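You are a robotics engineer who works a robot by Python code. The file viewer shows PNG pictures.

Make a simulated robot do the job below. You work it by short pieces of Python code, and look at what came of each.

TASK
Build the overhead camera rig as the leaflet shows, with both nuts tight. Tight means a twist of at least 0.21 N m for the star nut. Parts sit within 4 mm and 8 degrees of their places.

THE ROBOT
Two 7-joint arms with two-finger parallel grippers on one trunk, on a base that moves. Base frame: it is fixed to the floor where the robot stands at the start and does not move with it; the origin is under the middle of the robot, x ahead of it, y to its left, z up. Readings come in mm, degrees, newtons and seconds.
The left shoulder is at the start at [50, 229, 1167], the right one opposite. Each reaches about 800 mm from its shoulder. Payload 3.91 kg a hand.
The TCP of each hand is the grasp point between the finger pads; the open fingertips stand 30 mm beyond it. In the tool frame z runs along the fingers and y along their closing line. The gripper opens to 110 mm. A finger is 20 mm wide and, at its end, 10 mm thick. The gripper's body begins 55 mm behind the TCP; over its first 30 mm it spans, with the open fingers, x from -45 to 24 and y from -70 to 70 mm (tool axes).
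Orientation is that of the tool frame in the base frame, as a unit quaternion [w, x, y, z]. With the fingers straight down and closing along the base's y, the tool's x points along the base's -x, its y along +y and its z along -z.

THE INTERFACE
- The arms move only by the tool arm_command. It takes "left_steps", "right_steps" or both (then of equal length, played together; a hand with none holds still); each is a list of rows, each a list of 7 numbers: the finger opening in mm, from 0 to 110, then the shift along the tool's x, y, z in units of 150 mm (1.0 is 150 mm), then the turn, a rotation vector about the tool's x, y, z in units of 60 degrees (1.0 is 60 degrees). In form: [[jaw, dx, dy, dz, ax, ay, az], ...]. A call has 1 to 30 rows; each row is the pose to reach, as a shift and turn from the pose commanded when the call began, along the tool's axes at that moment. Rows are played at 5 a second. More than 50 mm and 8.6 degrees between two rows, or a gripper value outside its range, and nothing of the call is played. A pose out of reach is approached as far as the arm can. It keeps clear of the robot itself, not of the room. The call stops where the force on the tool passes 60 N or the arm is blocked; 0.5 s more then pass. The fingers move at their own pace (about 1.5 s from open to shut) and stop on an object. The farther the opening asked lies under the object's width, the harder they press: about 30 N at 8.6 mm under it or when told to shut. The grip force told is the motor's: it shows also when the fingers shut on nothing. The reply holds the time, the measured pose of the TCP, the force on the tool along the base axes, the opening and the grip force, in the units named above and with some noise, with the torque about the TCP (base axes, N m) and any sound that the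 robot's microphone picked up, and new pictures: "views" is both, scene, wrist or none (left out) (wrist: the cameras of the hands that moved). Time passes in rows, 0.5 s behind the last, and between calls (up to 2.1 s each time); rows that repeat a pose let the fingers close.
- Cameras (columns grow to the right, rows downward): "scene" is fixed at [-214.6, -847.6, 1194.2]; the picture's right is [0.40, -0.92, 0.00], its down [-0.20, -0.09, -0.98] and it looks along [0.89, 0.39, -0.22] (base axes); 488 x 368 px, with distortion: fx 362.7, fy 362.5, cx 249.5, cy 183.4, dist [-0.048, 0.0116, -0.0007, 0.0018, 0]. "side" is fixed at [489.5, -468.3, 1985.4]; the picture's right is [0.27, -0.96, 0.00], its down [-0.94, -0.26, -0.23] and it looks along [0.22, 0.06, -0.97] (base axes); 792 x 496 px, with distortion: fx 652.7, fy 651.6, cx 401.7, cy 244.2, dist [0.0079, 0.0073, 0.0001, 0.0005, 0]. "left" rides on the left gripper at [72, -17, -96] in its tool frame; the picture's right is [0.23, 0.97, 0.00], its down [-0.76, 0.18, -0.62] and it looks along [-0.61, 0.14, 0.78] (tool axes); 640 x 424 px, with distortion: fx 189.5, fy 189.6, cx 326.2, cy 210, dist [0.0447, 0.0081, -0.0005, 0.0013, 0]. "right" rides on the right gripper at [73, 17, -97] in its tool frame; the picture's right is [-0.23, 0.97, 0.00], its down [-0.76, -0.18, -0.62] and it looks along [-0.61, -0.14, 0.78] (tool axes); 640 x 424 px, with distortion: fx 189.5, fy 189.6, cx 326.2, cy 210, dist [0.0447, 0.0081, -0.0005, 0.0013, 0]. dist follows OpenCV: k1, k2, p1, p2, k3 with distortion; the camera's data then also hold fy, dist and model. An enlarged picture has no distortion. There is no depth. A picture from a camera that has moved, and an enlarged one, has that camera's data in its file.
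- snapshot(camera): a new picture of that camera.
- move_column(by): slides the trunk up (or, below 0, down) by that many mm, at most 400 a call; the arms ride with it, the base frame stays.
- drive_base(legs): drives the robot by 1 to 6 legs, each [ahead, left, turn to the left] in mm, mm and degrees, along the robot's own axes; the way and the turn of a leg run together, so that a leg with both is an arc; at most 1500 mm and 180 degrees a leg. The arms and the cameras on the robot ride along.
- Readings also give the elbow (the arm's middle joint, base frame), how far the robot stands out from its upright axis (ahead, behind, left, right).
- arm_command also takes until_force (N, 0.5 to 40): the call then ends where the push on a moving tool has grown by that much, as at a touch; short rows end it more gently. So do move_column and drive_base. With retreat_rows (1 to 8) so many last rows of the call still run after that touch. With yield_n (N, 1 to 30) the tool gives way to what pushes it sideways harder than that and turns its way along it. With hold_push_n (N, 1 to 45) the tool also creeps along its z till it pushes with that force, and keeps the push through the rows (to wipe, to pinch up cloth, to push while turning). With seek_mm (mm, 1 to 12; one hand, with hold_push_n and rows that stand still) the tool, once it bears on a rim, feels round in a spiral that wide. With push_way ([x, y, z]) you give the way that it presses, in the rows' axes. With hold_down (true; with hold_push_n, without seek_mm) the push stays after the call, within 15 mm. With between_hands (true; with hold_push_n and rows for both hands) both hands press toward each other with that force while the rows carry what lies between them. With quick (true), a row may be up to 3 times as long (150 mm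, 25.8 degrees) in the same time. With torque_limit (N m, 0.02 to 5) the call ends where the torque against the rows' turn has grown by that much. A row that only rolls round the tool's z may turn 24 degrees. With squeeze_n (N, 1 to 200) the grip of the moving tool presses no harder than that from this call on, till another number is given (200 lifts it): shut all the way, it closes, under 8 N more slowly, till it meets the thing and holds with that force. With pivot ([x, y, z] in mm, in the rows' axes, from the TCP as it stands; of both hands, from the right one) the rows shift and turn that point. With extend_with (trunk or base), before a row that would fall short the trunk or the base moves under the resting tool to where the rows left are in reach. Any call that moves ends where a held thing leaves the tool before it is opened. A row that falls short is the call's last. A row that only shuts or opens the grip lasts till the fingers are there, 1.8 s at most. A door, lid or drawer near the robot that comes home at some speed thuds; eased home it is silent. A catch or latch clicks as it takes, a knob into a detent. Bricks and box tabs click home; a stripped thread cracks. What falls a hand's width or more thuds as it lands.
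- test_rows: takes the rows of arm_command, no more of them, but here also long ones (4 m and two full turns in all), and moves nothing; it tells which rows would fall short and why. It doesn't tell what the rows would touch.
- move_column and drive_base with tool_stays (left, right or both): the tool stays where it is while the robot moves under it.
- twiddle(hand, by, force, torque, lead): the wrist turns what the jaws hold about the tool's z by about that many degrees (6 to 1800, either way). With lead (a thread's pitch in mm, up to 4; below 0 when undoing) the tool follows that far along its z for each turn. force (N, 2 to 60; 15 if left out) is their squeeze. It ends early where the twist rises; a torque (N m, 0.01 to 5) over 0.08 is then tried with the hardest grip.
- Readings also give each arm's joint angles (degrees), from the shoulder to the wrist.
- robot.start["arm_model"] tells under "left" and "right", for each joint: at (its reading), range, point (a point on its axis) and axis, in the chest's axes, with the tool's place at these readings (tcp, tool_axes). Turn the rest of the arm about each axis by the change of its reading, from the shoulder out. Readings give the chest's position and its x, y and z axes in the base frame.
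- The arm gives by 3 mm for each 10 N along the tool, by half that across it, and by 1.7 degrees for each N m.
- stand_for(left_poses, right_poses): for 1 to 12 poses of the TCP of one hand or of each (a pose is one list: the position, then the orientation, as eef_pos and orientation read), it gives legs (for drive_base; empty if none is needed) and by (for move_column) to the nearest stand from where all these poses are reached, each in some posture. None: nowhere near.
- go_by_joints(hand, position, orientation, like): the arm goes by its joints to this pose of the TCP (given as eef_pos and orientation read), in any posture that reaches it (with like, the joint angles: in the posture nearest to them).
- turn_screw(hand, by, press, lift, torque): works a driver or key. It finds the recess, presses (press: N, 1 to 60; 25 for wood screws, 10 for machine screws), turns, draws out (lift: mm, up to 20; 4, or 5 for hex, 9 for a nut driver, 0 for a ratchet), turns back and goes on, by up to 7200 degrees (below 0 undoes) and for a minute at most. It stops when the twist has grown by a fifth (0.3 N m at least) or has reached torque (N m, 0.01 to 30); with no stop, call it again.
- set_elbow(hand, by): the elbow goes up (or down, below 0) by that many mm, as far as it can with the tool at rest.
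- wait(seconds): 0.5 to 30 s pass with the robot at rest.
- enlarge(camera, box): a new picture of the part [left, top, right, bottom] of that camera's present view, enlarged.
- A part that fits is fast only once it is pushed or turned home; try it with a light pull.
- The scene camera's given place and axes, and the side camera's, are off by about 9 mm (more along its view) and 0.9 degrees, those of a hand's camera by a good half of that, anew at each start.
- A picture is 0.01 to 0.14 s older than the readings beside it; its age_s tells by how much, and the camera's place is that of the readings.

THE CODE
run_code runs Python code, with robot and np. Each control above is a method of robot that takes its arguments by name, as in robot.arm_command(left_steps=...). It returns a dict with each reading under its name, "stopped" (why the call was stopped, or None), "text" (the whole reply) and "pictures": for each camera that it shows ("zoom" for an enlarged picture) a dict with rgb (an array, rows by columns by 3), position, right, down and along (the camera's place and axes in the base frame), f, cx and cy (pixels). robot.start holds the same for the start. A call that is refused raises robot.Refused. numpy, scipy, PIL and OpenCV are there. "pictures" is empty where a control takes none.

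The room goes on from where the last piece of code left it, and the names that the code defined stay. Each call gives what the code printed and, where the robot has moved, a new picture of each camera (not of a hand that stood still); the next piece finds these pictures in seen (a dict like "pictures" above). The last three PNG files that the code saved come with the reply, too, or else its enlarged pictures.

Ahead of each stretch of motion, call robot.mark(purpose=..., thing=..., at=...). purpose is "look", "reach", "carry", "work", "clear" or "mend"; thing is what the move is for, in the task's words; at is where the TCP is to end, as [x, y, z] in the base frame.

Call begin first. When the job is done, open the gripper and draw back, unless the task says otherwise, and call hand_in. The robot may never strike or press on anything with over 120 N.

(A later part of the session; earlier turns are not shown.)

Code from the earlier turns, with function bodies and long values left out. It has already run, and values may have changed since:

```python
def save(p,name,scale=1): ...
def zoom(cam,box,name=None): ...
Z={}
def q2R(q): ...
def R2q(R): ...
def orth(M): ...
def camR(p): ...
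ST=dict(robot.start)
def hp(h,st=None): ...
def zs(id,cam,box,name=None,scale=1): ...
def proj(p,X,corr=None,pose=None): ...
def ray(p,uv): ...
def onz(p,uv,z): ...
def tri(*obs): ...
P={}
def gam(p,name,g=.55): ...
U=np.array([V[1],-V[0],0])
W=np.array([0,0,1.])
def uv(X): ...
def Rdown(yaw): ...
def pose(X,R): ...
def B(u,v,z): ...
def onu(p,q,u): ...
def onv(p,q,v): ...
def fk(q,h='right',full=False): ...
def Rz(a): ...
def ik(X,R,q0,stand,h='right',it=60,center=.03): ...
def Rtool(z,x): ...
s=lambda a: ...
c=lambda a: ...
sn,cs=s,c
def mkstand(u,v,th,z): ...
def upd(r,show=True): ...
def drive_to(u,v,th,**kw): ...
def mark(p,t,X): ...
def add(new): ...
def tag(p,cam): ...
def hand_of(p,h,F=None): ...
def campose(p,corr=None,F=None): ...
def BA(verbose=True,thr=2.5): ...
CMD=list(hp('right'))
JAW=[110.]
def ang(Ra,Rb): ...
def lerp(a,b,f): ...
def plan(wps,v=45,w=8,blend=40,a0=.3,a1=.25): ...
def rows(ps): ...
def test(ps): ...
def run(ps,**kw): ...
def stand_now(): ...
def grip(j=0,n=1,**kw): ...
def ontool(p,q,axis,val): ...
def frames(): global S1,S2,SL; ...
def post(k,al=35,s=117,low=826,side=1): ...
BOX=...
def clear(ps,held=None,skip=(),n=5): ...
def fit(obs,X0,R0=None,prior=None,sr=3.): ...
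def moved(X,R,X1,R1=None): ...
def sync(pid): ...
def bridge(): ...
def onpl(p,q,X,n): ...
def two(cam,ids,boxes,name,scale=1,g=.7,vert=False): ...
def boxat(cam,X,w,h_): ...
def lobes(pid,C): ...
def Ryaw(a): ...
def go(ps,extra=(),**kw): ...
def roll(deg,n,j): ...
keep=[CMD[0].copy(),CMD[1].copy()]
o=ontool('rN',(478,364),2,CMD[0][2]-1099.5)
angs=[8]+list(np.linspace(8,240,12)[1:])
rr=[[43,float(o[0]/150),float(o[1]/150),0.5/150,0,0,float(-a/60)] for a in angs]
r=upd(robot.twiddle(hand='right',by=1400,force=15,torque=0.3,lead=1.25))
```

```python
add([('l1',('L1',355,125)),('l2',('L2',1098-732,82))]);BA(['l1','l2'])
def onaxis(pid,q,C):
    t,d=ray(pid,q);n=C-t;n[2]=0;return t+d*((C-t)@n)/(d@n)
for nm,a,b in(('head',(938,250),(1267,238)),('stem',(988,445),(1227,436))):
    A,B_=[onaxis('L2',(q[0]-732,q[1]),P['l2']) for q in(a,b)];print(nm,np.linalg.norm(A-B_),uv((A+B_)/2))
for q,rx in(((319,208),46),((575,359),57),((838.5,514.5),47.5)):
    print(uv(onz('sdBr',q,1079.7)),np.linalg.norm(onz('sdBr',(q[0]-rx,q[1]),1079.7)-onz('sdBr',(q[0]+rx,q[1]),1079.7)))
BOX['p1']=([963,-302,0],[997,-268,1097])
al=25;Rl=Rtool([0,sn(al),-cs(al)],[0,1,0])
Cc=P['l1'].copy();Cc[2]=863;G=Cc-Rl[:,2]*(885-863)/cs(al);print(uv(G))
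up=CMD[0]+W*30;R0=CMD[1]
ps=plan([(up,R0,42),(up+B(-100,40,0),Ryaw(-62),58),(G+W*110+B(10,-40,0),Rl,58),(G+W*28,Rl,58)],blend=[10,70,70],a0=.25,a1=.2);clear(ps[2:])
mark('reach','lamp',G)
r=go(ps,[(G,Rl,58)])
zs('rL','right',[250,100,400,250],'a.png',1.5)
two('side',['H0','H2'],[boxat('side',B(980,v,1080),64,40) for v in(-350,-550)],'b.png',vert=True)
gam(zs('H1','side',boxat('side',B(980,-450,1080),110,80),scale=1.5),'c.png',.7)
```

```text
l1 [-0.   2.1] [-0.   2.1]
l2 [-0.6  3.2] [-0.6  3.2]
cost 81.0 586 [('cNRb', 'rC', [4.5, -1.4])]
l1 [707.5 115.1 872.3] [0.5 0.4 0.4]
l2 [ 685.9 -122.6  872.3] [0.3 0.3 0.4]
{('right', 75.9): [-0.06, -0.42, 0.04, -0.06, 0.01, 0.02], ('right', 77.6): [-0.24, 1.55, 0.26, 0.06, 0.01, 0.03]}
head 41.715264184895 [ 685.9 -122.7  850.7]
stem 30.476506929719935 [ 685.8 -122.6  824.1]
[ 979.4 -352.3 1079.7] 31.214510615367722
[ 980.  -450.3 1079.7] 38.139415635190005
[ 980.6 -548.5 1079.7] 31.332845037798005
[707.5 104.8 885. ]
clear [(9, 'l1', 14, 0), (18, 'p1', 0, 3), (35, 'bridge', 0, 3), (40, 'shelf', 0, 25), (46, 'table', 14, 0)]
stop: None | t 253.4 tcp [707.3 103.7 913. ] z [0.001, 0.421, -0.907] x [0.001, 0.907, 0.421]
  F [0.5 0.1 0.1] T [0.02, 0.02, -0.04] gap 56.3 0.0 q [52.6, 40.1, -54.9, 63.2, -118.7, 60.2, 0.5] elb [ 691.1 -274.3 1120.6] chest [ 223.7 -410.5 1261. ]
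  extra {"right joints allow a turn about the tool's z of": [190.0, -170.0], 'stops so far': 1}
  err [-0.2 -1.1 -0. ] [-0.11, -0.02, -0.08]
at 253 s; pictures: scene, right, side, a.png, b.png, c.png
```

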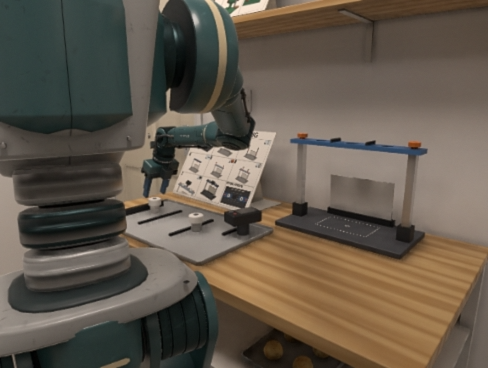

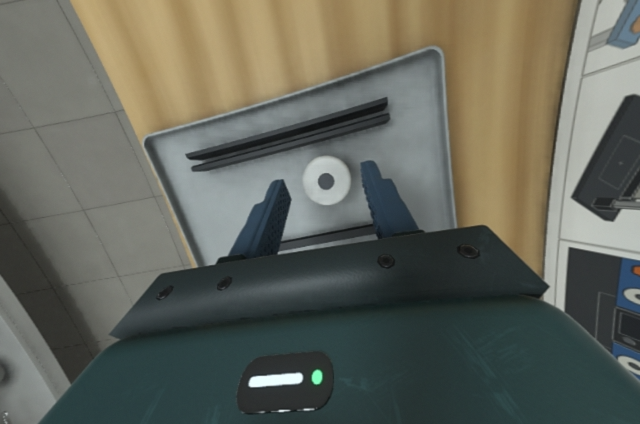

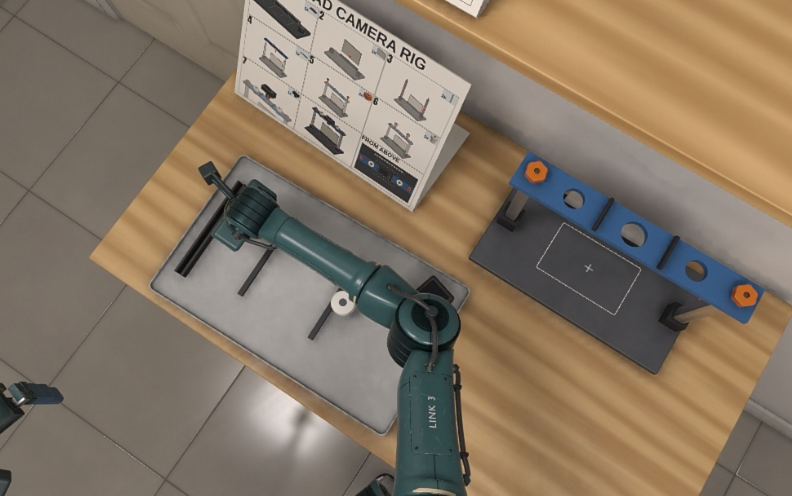

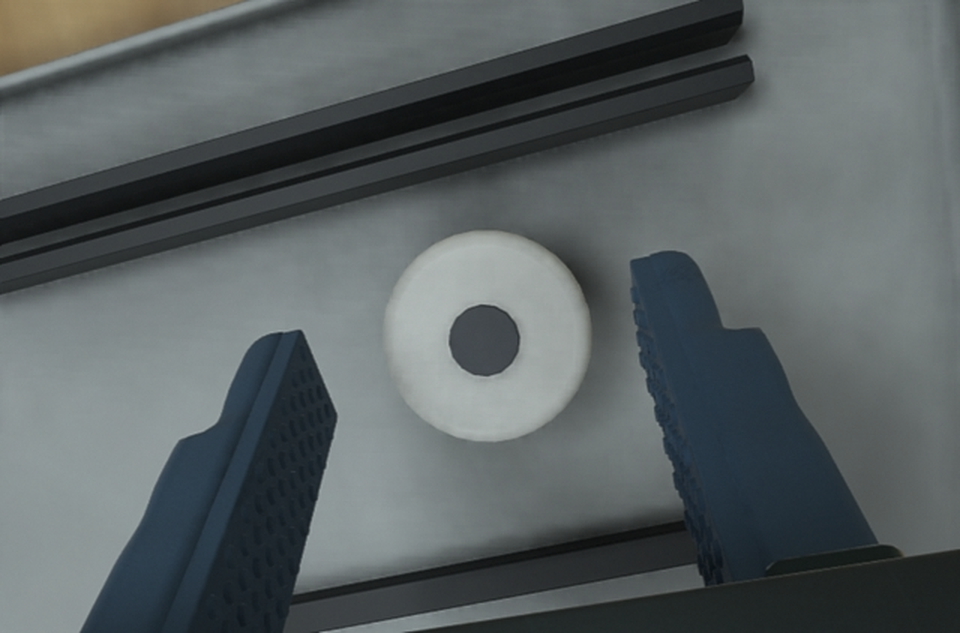

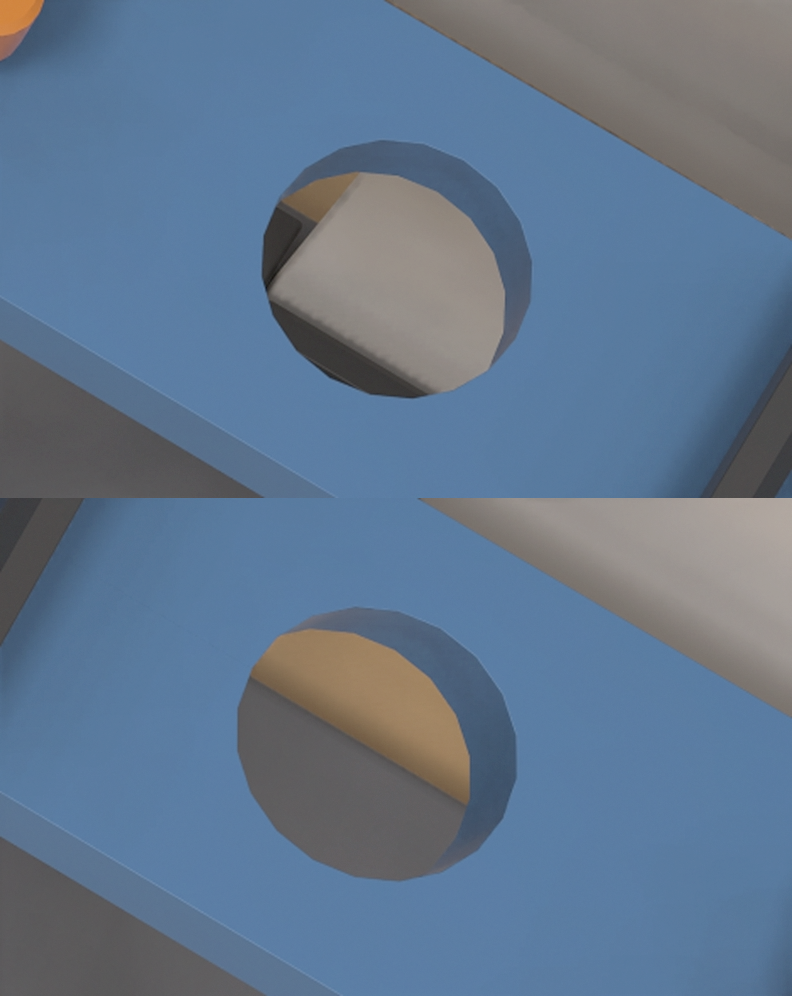

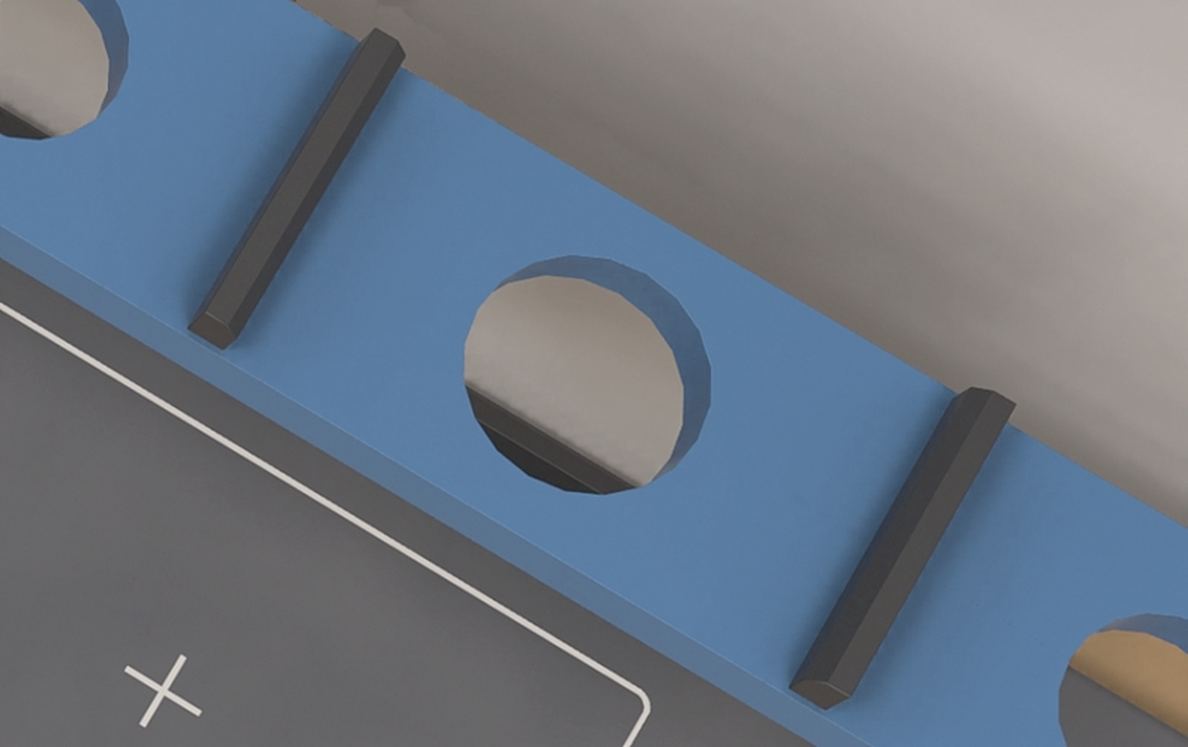

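```python
HL=onz('H0',(397,269),1079.7);HR=onz('H2',(377,744-498),1079.7);HC=onz('H1',(587.5,375),1079.7);print(uv(HL),uv(HC),uv(HR))
print('ribs inner',uv(onz('H1',(224,352),1079.7)),uv(onz('H1',(789,688),1079.7)))
L=onz('rL',(484.5,340.5),872.3);print(uv(L-P['l1']))
t,R=hp('right');CMD[0]=t
G2=G+(L-P['l1'])
r=go(plan([(G2,Rl,56)],v=12,a0=.5,a1=.3))
r=grip(0);zs('rL2','right',[250,100,400,250],'a.png',1.5)
```

```text
[ 978.9 -351.2 1079.7] [ 979.2 -449.3 1079.7] [ 979.7 -547.6 1079.7]
ribs inner [ 952.1 -401.  1079.7] [ 952.7 -498.2 1079.7]
[ 0.2  0.5 -0. ]
stop: None | t 254.6 tcp [709.6 105.3 885.9] z [0.001, 0.421, -0.907] x [0.001, 0.907, 0.421]
  F [-0.  -0.2  0. ] T [-0.01, -0.03, -0.01] gap 56.3 0.1 q [51.5, 37.9, -55.3, 58.5, -118.7, 56.8, -1.9] elb [ 681.9 -269.3 1113.3] chest [ 223.7 -410.5 1261. ]
  extra {"right joints allow a turn about the tool's z of": [200.0, -170.0], 'stops so far': 1}
  err [ 1.9 -0.   0.9] [-0.11, -0.02, -0.08]
stop: None | t 255.7 tcp [709.3 105.3 885.8] z [0.0, 0.423, -0.906] x [0.001, 0.906, 0.423]
  F [-0.3  0.6  0.6] T [0.0, 0.03, 0.02] gap 39.6 30.4 q [51.5, 37.9, -55.3, 58.5, -118.7, 56.8, -1.8] elb [ 681.9 -269.3 1113.3] chest [ 223.7 -410.5 1261. ]
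  extra {'left_mean force': [0.1, -0.07, -0.07], 'right_mean force': [-0.17, 0.24, -0.04], "right joints allow a turn about the tool's z of": [200.0, -170.0], 'stops so far': 1}
  err [1.7 0.  0.8] [0.05, 0.01, -0.07]
at 256 s; pictures: scene, right, side, a.png
```

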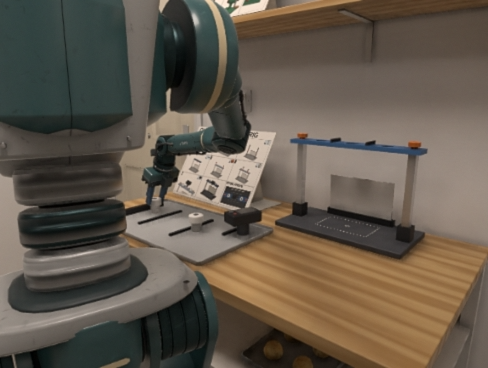

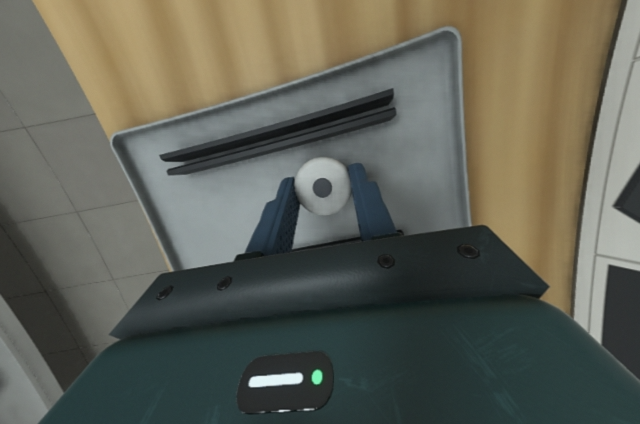

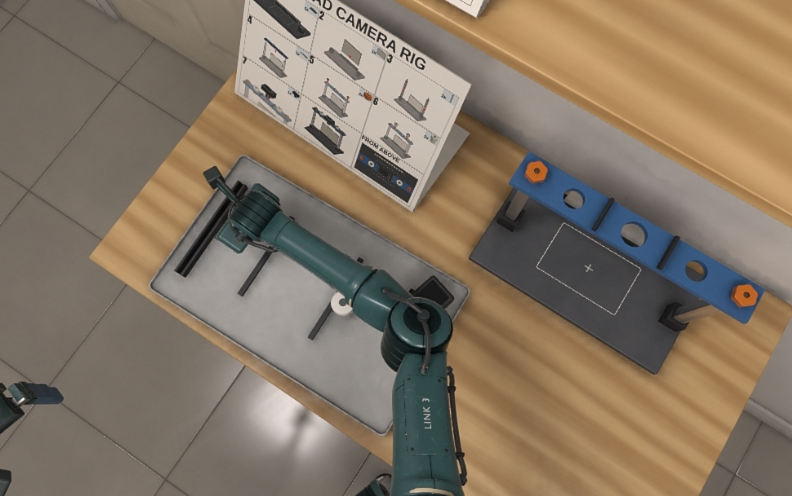

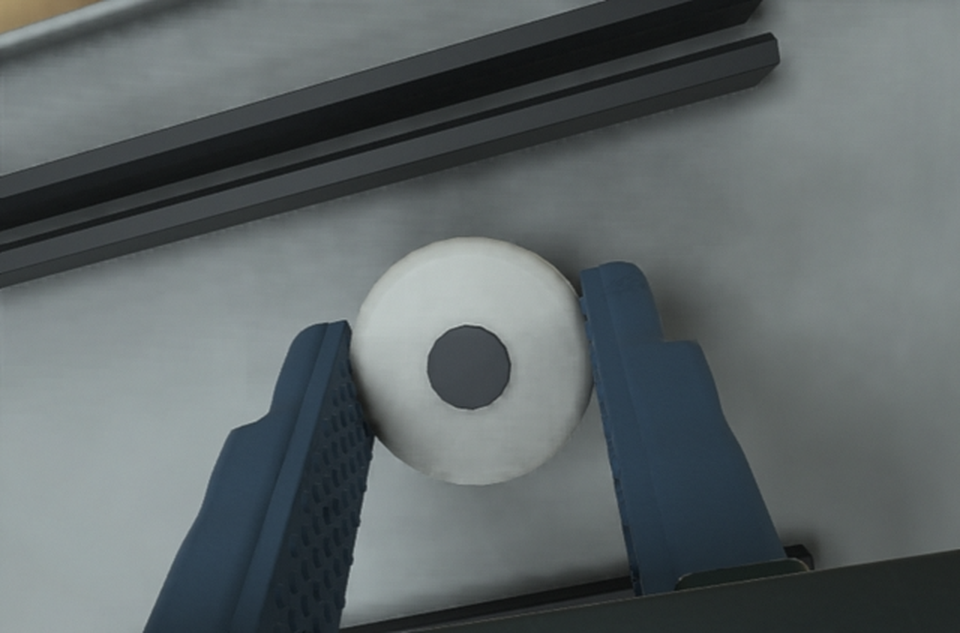

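```python
t,R=hp('right');off=onz('rL2',(469,367),872.3)-W*48.6-t;print(uv(off))
CMD[0]=t;held=np.array([R.T@(off+B(a,b,0)) for a in(-15,15) for b in(-15,15)])
Hh=HL+W*7-off
ps=plan([(CMD[0]+W*80,),(B(840,-280,1170),),(Hh+B(-30,10,16),),(Hh,)],blend=[45,80,12],a0=.25,a1=.15);clear(ps[1:],held,skip=('l1',))
mark('carry','lamp',Hh-W*35)
r=go(ps,[(Hh-W*37,Rl,0)])
gam(zs('scL_','scene',boxat('scene',HL+W*22,52,39),scale=2),'a.png',1)
gam(zs('rL3','right',[230,60,420,250],scale=1.5),'b.png',.8)
gam(zs('sdL','side',boxat('side',HL+W*25,100,63)),'c.png',.8)
```

```text
[  0.1  10.  -62.1]
clear [(7, 'bridge', 18, 27), (20, 'table', 0, 27), (22, 'p1', 15, 29), (30, 'rib1', 18, 26), (41, 'shelf', 14, 25)]
stop: None | t 260.1 tcp [ 977.8 -360.6 1147.3] z [-0.001, 0.422, -0.907] x [0.001, 0.907, 0.422]
  F [ 0.2 -0.5 -1.1] T [-0.01, 0.02, 0.03] gap 39.6 29.5 q [56.6, 114.7, -67.4, 69.8, -52.9, 74.3, -61.4] elb [ 715.9 -585.7 1330.5] chest [ 223.9 -410.5 1260.6]
  extra {"right joints allow a turn about the tool's z of": [290.0, -110.0], 'stops so far': 1}
  err [-1.   0.7 -1.5] [-0.04, 0.07, -0.06]
at 260 s; pictures: scene, right, side, a.png, b.png, c.png
```

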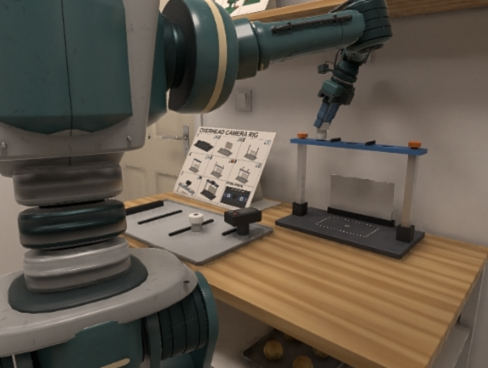

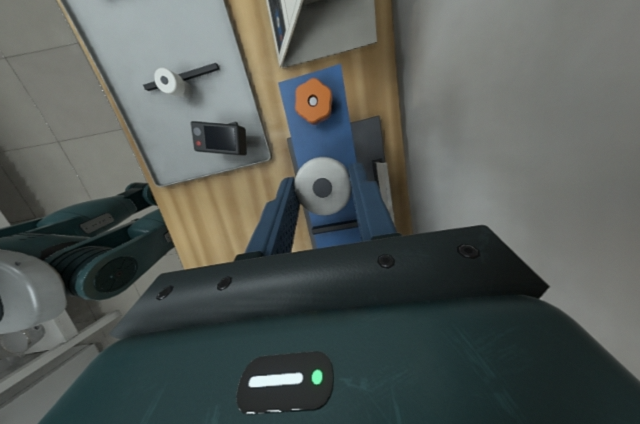

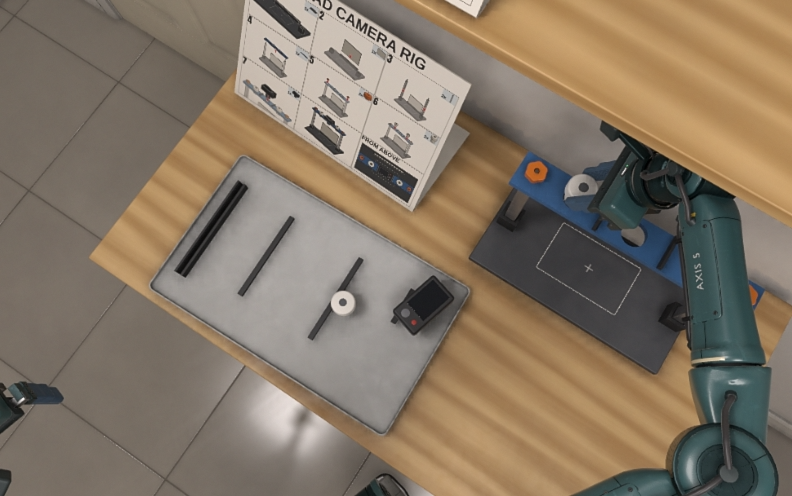

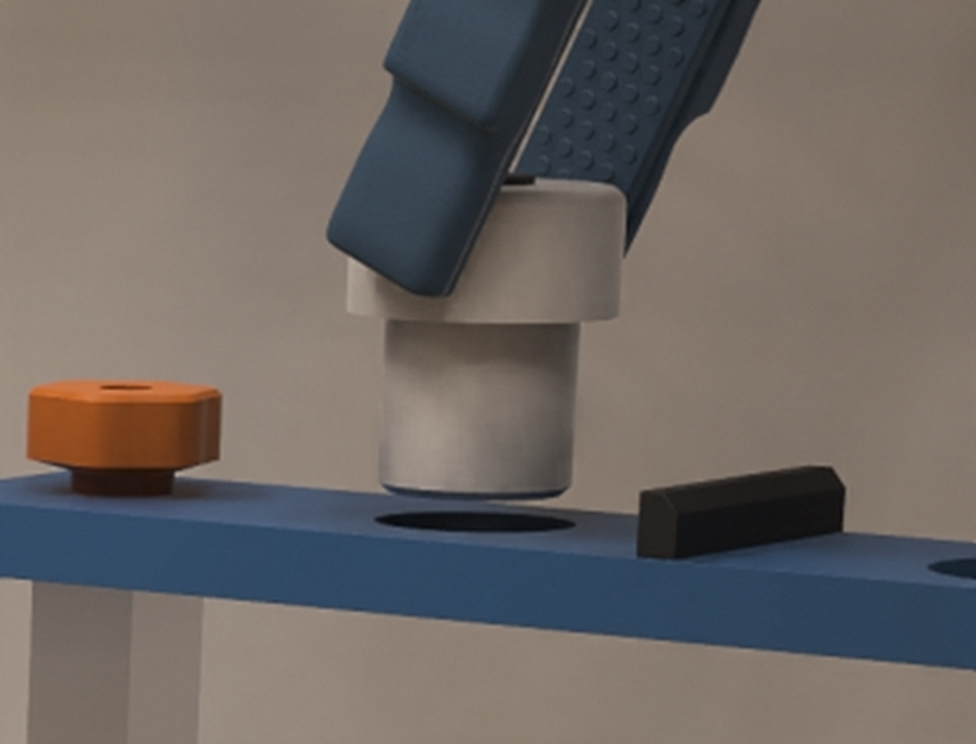

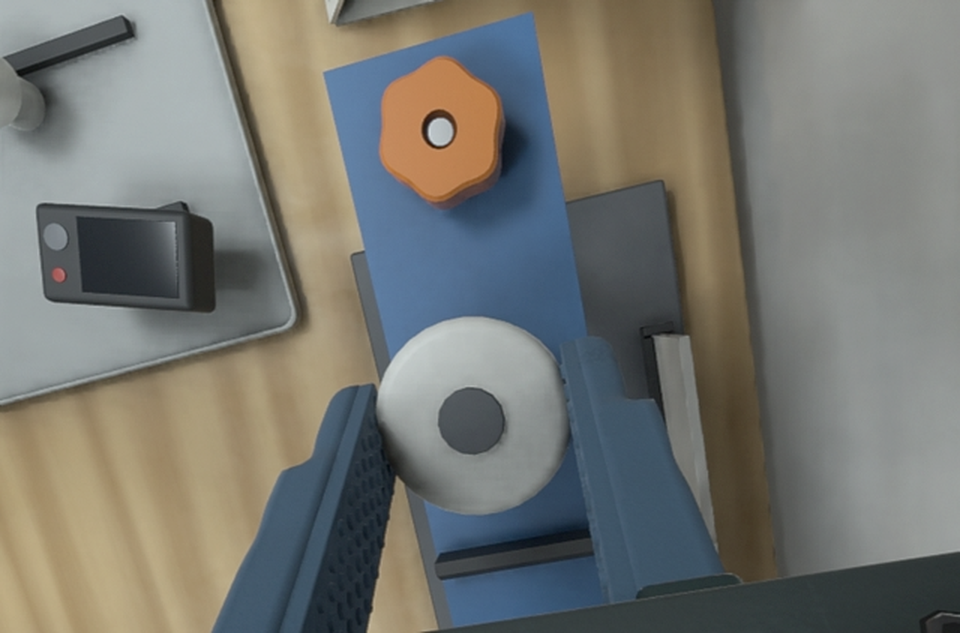

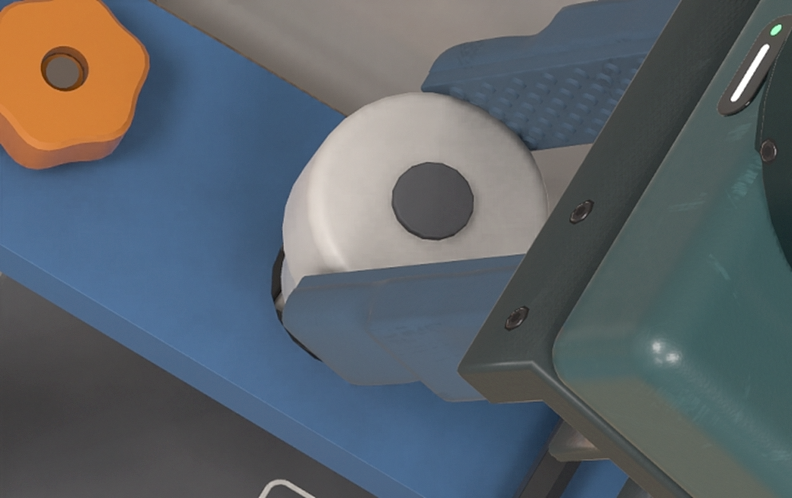

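```python
print('hole check',uv(onu('scL_',(475.5,522),HL@U)-HL))
X,R=fit([('scL_',(0,0,1.5),(475,483)),('scL_',(0,0,27.6),(482.5,314)),('sdL',(0,0,48.6),(433,200))],HL,sr=.3)
p1=CMD[0]+(HL-X)*[1,1,0]
if np.linalg.norm((HL-X)[:2])<2.5:
    r=run(plan([(p1-W*2,),(p1-W*36,)],v=3,blend=2,a0=.6,a1=.5),until_force=5)
    gam(zs('t','scene',boxat('scene',HL+W*5,52,39),scale=2),'a.png',1)
```

```text
hole check [-0.  -0.2  0. ]
fit at [ 978.1 -351.4 1084.6] offset [-0.8 -0.2  4.9] rot [-0.08, -0.03, 0.0] res [0.1 0.1 0. ]
stop: None | t 262.9 tcp [ 979.1 -360.2 1113.7] z [0.002, 0.422, -0.906] x [0.001, 0.906, 0.422]
  F [1.  0.7 2.9] T [-0.03, 0.01, -0.04] gap 39.6 30.1 q [57.7, 113.7, -73.5, 70.3, -51.2, 69.3, -63.5] elb [ 716.6 -581.8 1322.6] chest [ 223.3 -410.5 1260.7]
  extra {"right joints allow a turn about the tool's z of": [290.0, -110.0], 'stops so far': 1}
  err [-0.5  0.9  0.9] [-0.02, -0.08, -0.09]
at 263 s; pictures: scene, right, side, a.png
```

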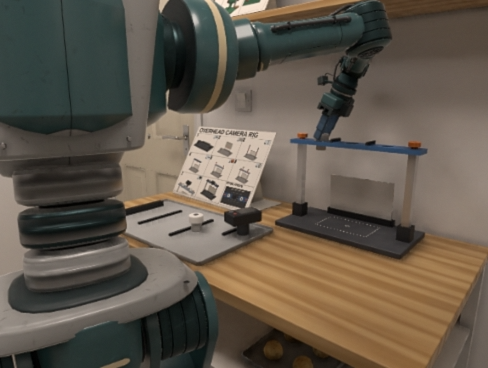

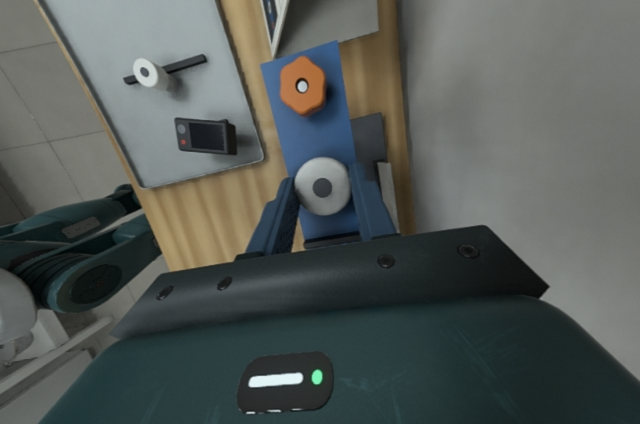

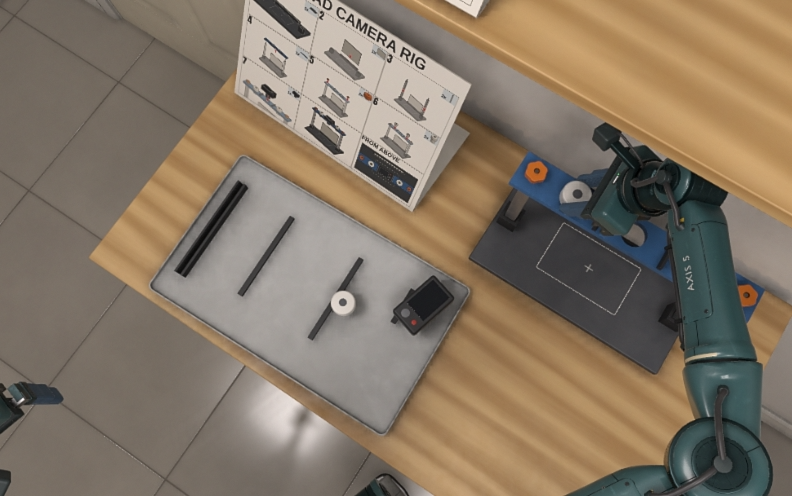

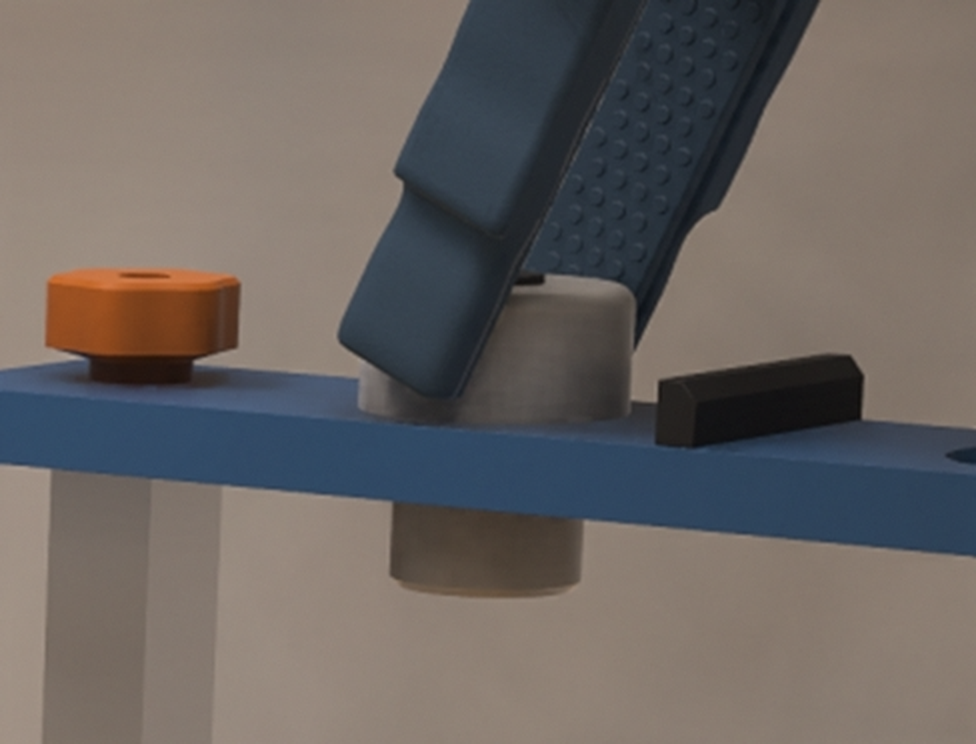

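```python
BOX['l1']=([958,-372,1050],[1000,-330,1101])
Cc=P['l2'].copy();Cc[2]=863;G=Cc-Rl[:,2]*(885-863)/cs(al)
up=CMD[0]+W*36
mark('clear','lamp',up)
r=run([(CMD[0]+W*1,Rl,56),(CMD[0]+W*2,Rl,56)])
ps=plan([(up,Rl,56),(up+B(-100,25,0),Rl,56),(G+W*110+B(15,-15,0),Rl,56),(G+W*28,Rl,56)],blend=[10,70,70],a0=.25,a1=.2);clear(ps[2:])
mark('reach','lamp',G)
r=go(ps,[(G,Rl,56)])
zs('rL','right',[250,100,400,250],'a.png',1.5)
```

```text
stop: None | t 263.8 tcp [ 979.  -360.  1113.6] z [0.002, 0.422, -0.906] x [0.001, 0.906, 0.422]
  F [-0.3  0.7 -0.4] T [0.02, 0.01, 0.06] gap 55.6 0.0 q [57.7, 113.8, -73.5, 70.5, -51.2, 69.3, -63.4] elb [ 716.6 -581.8 1322.6] chest [ 223.8 -410.6 1260.6]
  extra {"right joints allow a turn about the tool's z of": [290.0, -110.0], 'stops so far': 1}
  err [-0.6  1.1 -1.2] [-0.02, -0.08, -0.09]
clear [(9, 'l2', 12, 0), (16, 'l1', 0, 1), (37, 'bridge', 0, 1), (41, 'p1', 0, 3), (46, 'table', 12, 0)]
stop: None | t 267.3 tcp [ 684.3 -130.   912.6] z [0.0, 0.423, -0.906] x [0.001, 0.906, 0.423]
  F [ 0.3 -0.  -0.1] T [-0.02, 0.04, 0.0] gap 55.6 0.1 q [31.5, 83.4, -63.8, 116.1, -123.9, 41.7, 28.9] elb [ 763.4 -469.1 1219.9] chest [ 223.8 -410.6 1260.3]
  extra {"right joints allow a turn about the tool's z of": [140.0, -200.0], 'stops so far': 1}
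  err [-1.5  2.8 -0.4] [0.05, 0.01, -0.07]
at 267 s; pictures: scene, right, side, a.png
```

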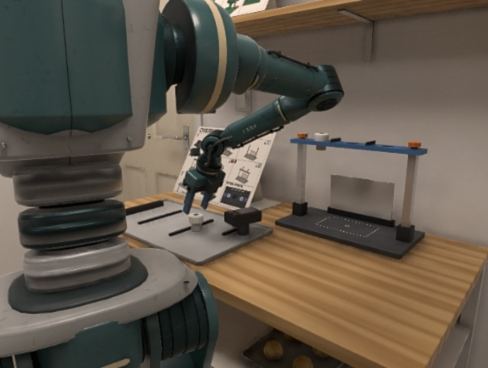

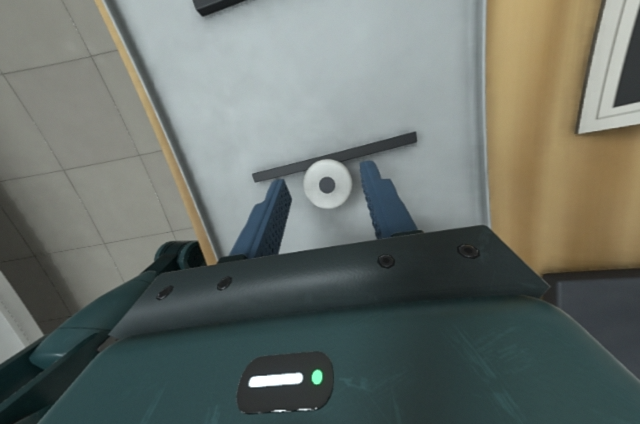

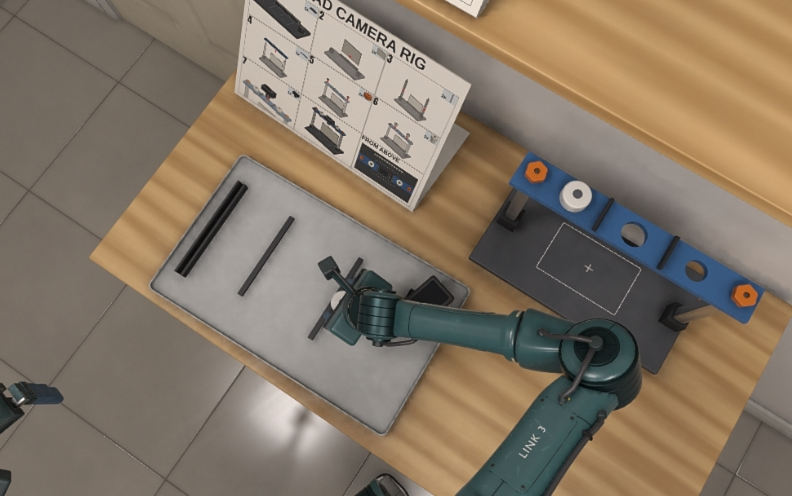

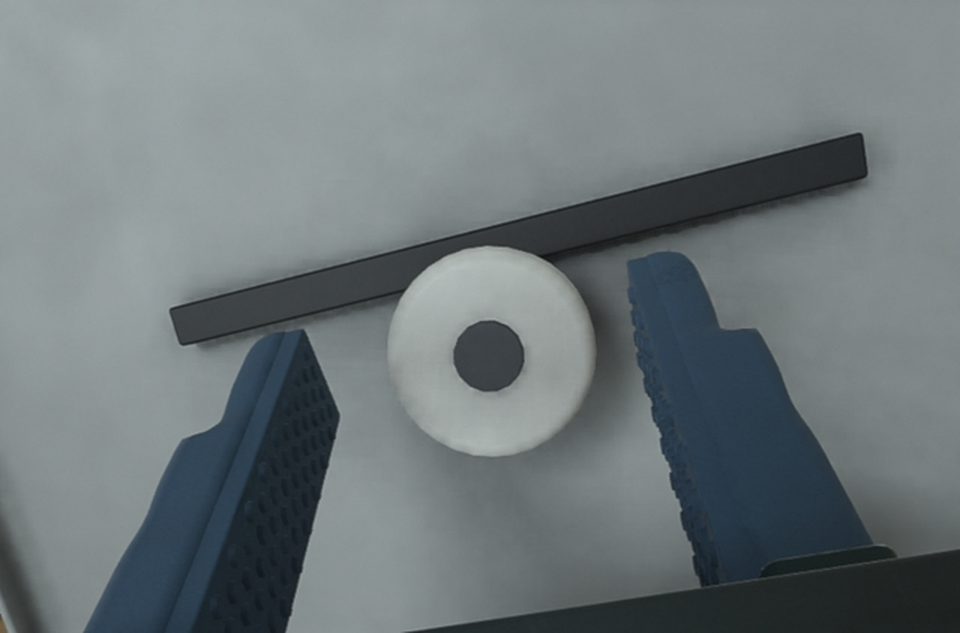

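```python
L=onz('rL',(489,356),872.3);print(uv(L-P['l2']))
t,R=hp('right');CMD[0]=(CMD[0]+t)/2
r=go(plan([(G+(L-P['l2']),Rl,56)],v=12,a0=.5,a1=.3))
r=grip(0);p=zs('rL2','right',[250,100,400,250],scale=1.5)
from scipy import ndimage as ni
def blob(pid,q,rad):
    p=Z[pid];s=p['scale'];g=ni.gaussian_filter(p['rgb'].astype(float).mean(2),1);x,y=int(q[0]/s),int(q[1]/s)
    yy,xx=np.mgrid[:g.shape[0],:g.shape[1]];d=np.hypot(xx-x,yy-y)*s
    th=(np.median(g[d<rad*.5])+np.median(g[(d>rad*1.4)&(d<rad*1.9)]))/2
    lab,_=ni.label((g<th)&(d<2*rad));m=lab==lab[y,x];return (np.array([xx[m].mean(),yy[m].mean()])+.5)*s-.5,np.sqrt(m.sum()/np.pi)*s
q,rad=blob('rL2',(469,367),42);print(q,rad)
assert 38<ST['right_finger_gap']<42 and 38<rad<46
t,R=hp('right');off=onz('rL2',q,872.3)-W*48.6-t;print(uv(off))
Hh=HR+W*7.5-off
ps=plan([(CMD[0]+W*110,),(B(840,-450,1170),),(Hh+B(-30,10,16),),(Hh,)],blend=[45,80,12],a0=.25,a1=.15);clear(ps[1:],held,skip=('l2',))
mark('carry','lamp',Hh-W*35)
r=go(ps,[(Hh-W*37,Rl,0)])
gam(zs('scL_','scene',boxat('scene',HR+W*22,52,39),scale=2),'a.png',1)
gam(zs('rL3','right',[230,60,420,250],scale=1.5),'b.png',.8)
gam(zs('sdL','side',boxat('side',HR+W*25,100,63)),'c.png',.8)
```

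```text
[-0.9  1.4  0. ]
stop: None | t 268.6 tcp [ 685.2 -132.   887. ] z [0.002, 0.422, -0.907] x [-0.001, 0.907, 0.422]
  F [-0.4 -0.5 -1. ] T [0.01, 0.03, 0.02] gap 55.6 0.0 q [29.3, 80.8, -65.0, 113.1, -127.6, 39.1, 30.2] elb [ 759.1 -462.7 1207.3] chest [ 223.7 -410.5 1260.3]
  extra {"right joints allow a turn about the tool's z of": [140.0, -200.0], 'stops so far': 1}
  err [ 0.3 -0.5  2. ] [-0.03, -0.1, -0.0]
stop: None | t 269.7 tcp [ 685.6 -132.7  884.7] z [-0.0, 0.421, -0.907] x [-0.003, 0.907, 0.421]
  F [ 0.5 -0.2 -0.4] T [-0.02, 0.03, 0.0] gap 39.6 30.8 q [29.2, 80.8, -65.0, 113.0, -127.7, 39.1, 30.1] elb [ 759.1 -462.7 1207.3] chest [ 223.7 -410.5 1260.3]
  extra {'left_mean force': [-0.02, 0.09, 0.01], 'right_mean force': [0.0, 0.0, -0.11], "right joints allow a turn about the tool's z of": [140.0, -200.0], 'stops so far': 1}
  err [ 0.7 -1.2 -0.3] [-0.12, -0.07, 0.17]
[467.4 364.9] 43.23511080839635
[  0.   10.5 -61. ]
clear [(6, 'bridge', 18, 27), (15, 'rib2', 14, 29), (19, 'table', 0, 27), (35, 'p2', 18, 26), (40, 'shelf', 13, 25)]
stop: None | t 274.1 tcp [ 980.2 -558.1 1148.4] z [0.001, 0.422, -0.906] x [-0.002, 0.906, 0.422]
  F [-0.2  0.4 -0.7] T [0.02, 0.04, 0.01] gap 39.6 30.1 q [68.0, 123.9, -83.6, 50.8, -48.1, 87.6, -88.6] elb [ 683.4 -631.4 1321.5] chest [ 224.  -410.5 1260.2]
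  extra {"right joints allow a turn about the tool's z of": [290.0, -90.0], 'stops so far': 1}
  err [ 0.5 -0.1  0.2] [-0.01, -0.12, 0.06]
at 274 s; pictures: scene, right, side, a.png, b.png, c.png
```

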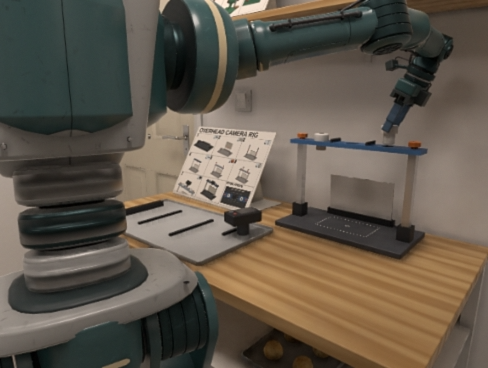

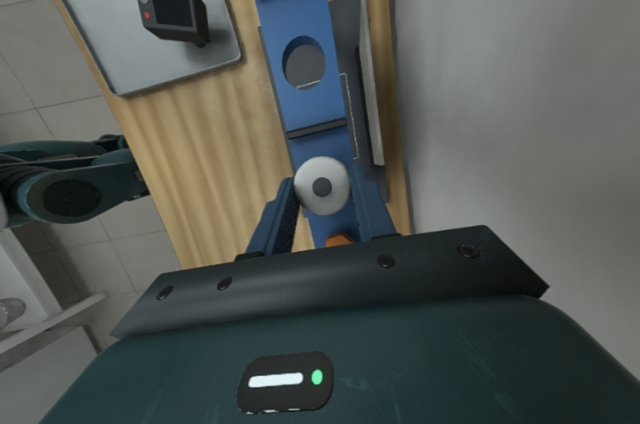

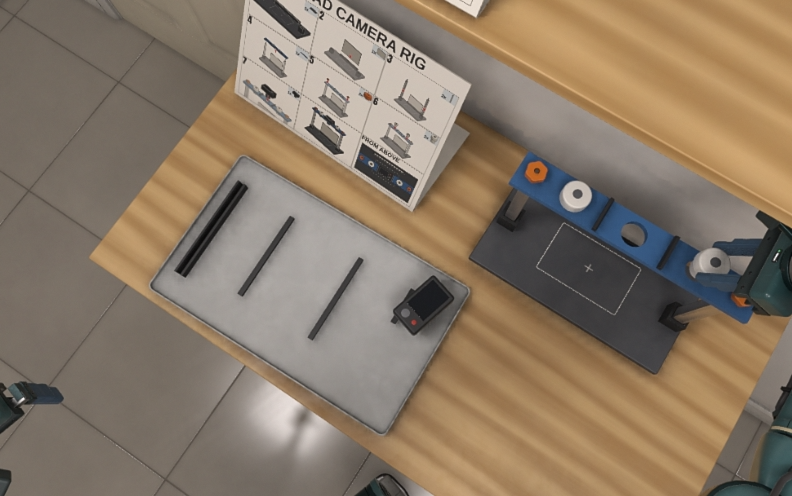

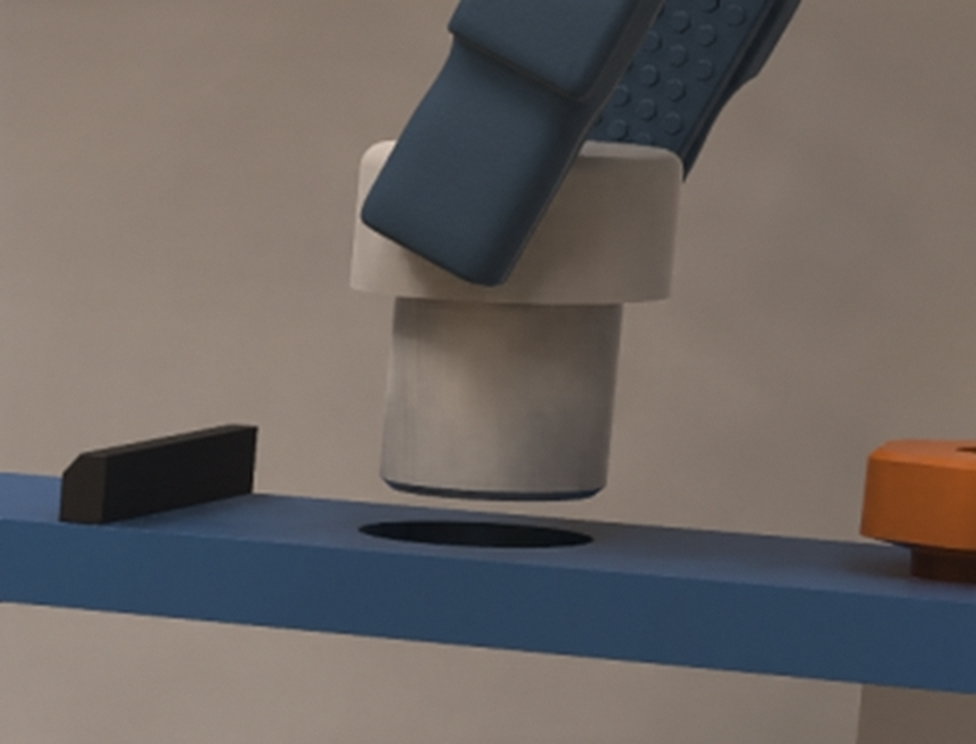

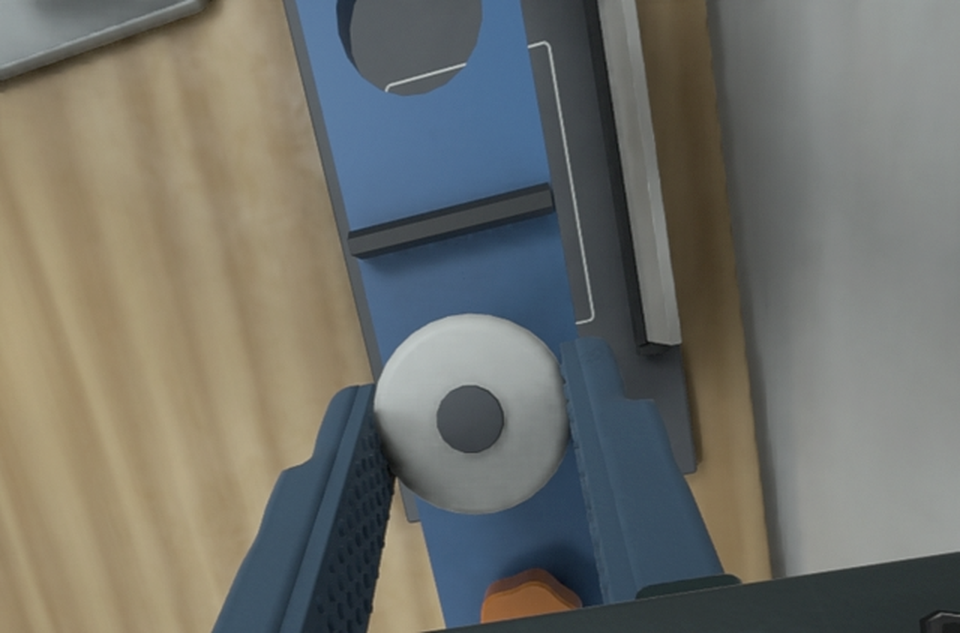

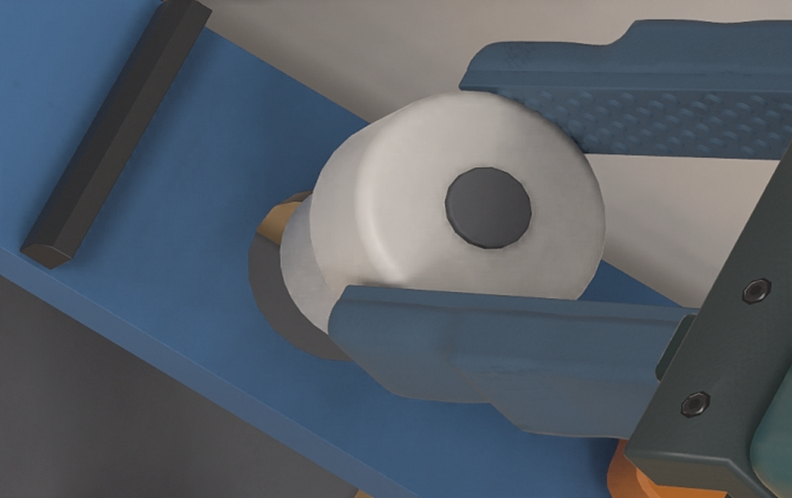

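```python
print('hole check',uv(onu('scL_',(475.5,534),HR@U)-HR))
X,R=fit([('scL_',(0,0,1.5),(493,481)),('scL_',(0,0,27.6),(510,292)),('sdL',(0,0,48.6),(489,207))],HR,sr=.3)
p1=CMD[0]+(HR-X)*[1,1,0]
if np.linalg.norm((HR-X)[:2])<3.5:
    r=run(plan([(p1-W*2,),(p1-W*(X[2]-HR[2]+31),)],v=3,blend=2,a0=.6,a1=.5),until_force=5)
    gam(zs('t','scene',boxat('scene',HR+W*5,52,39),scale=2),'a.png',1)
gam(zs('sdCam','side',boxat('side',B(755,-242,890),110,72),scale=1.5),'b.png',.6)
gam(zs('scCam','scene',boxat('scene',B(755,-242,860),52,39),scale=2),'c.png',.6)
```

```text
hole check [-0.  -0.1  0. ]
fit at [ 981.3 -548.8 1085.9] offset [ 1.6 -1.2  6.2] rot [-0.04, 0.01, 0.0] res [0.2 0.2 0. ]
stop: stopped in row 14 (right hand): the force on the tool changed by as much as was asked; the commanded pose now lies on the row's line, as far along as the tool got | t 277.7 tcp [ 979.  -558.  1113.5] z [0.003, 0.421, -0.907] x [-0.001, 0.907, 0.421]
  F [1.9 0.8 0.2] T [0.04, -0.02, -0.03] gap 39.6 30.2 q [72.1, 124.1, -89.9, 53.4, -48.0, 83.2, -89.5] elb [ 676.6 -634.5 1309.6] chest [ 223.7 -410.5 1260.2]
  extra {"right joints allow a turn about the tool's z of": [290.0, -90.0], 'stops so far': 1, 'stopped in row 14 (right hand)': "the force on the tool changed by as much as was asked; the commanded pose now lies on the row's line, as far along as the tool got"}
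  err [ 0.9 -1.1  2.5] [-0.1, -0.19, -0.02]
at 278 s; pictures: scene, right, side, a.png, b.png, c.png
```

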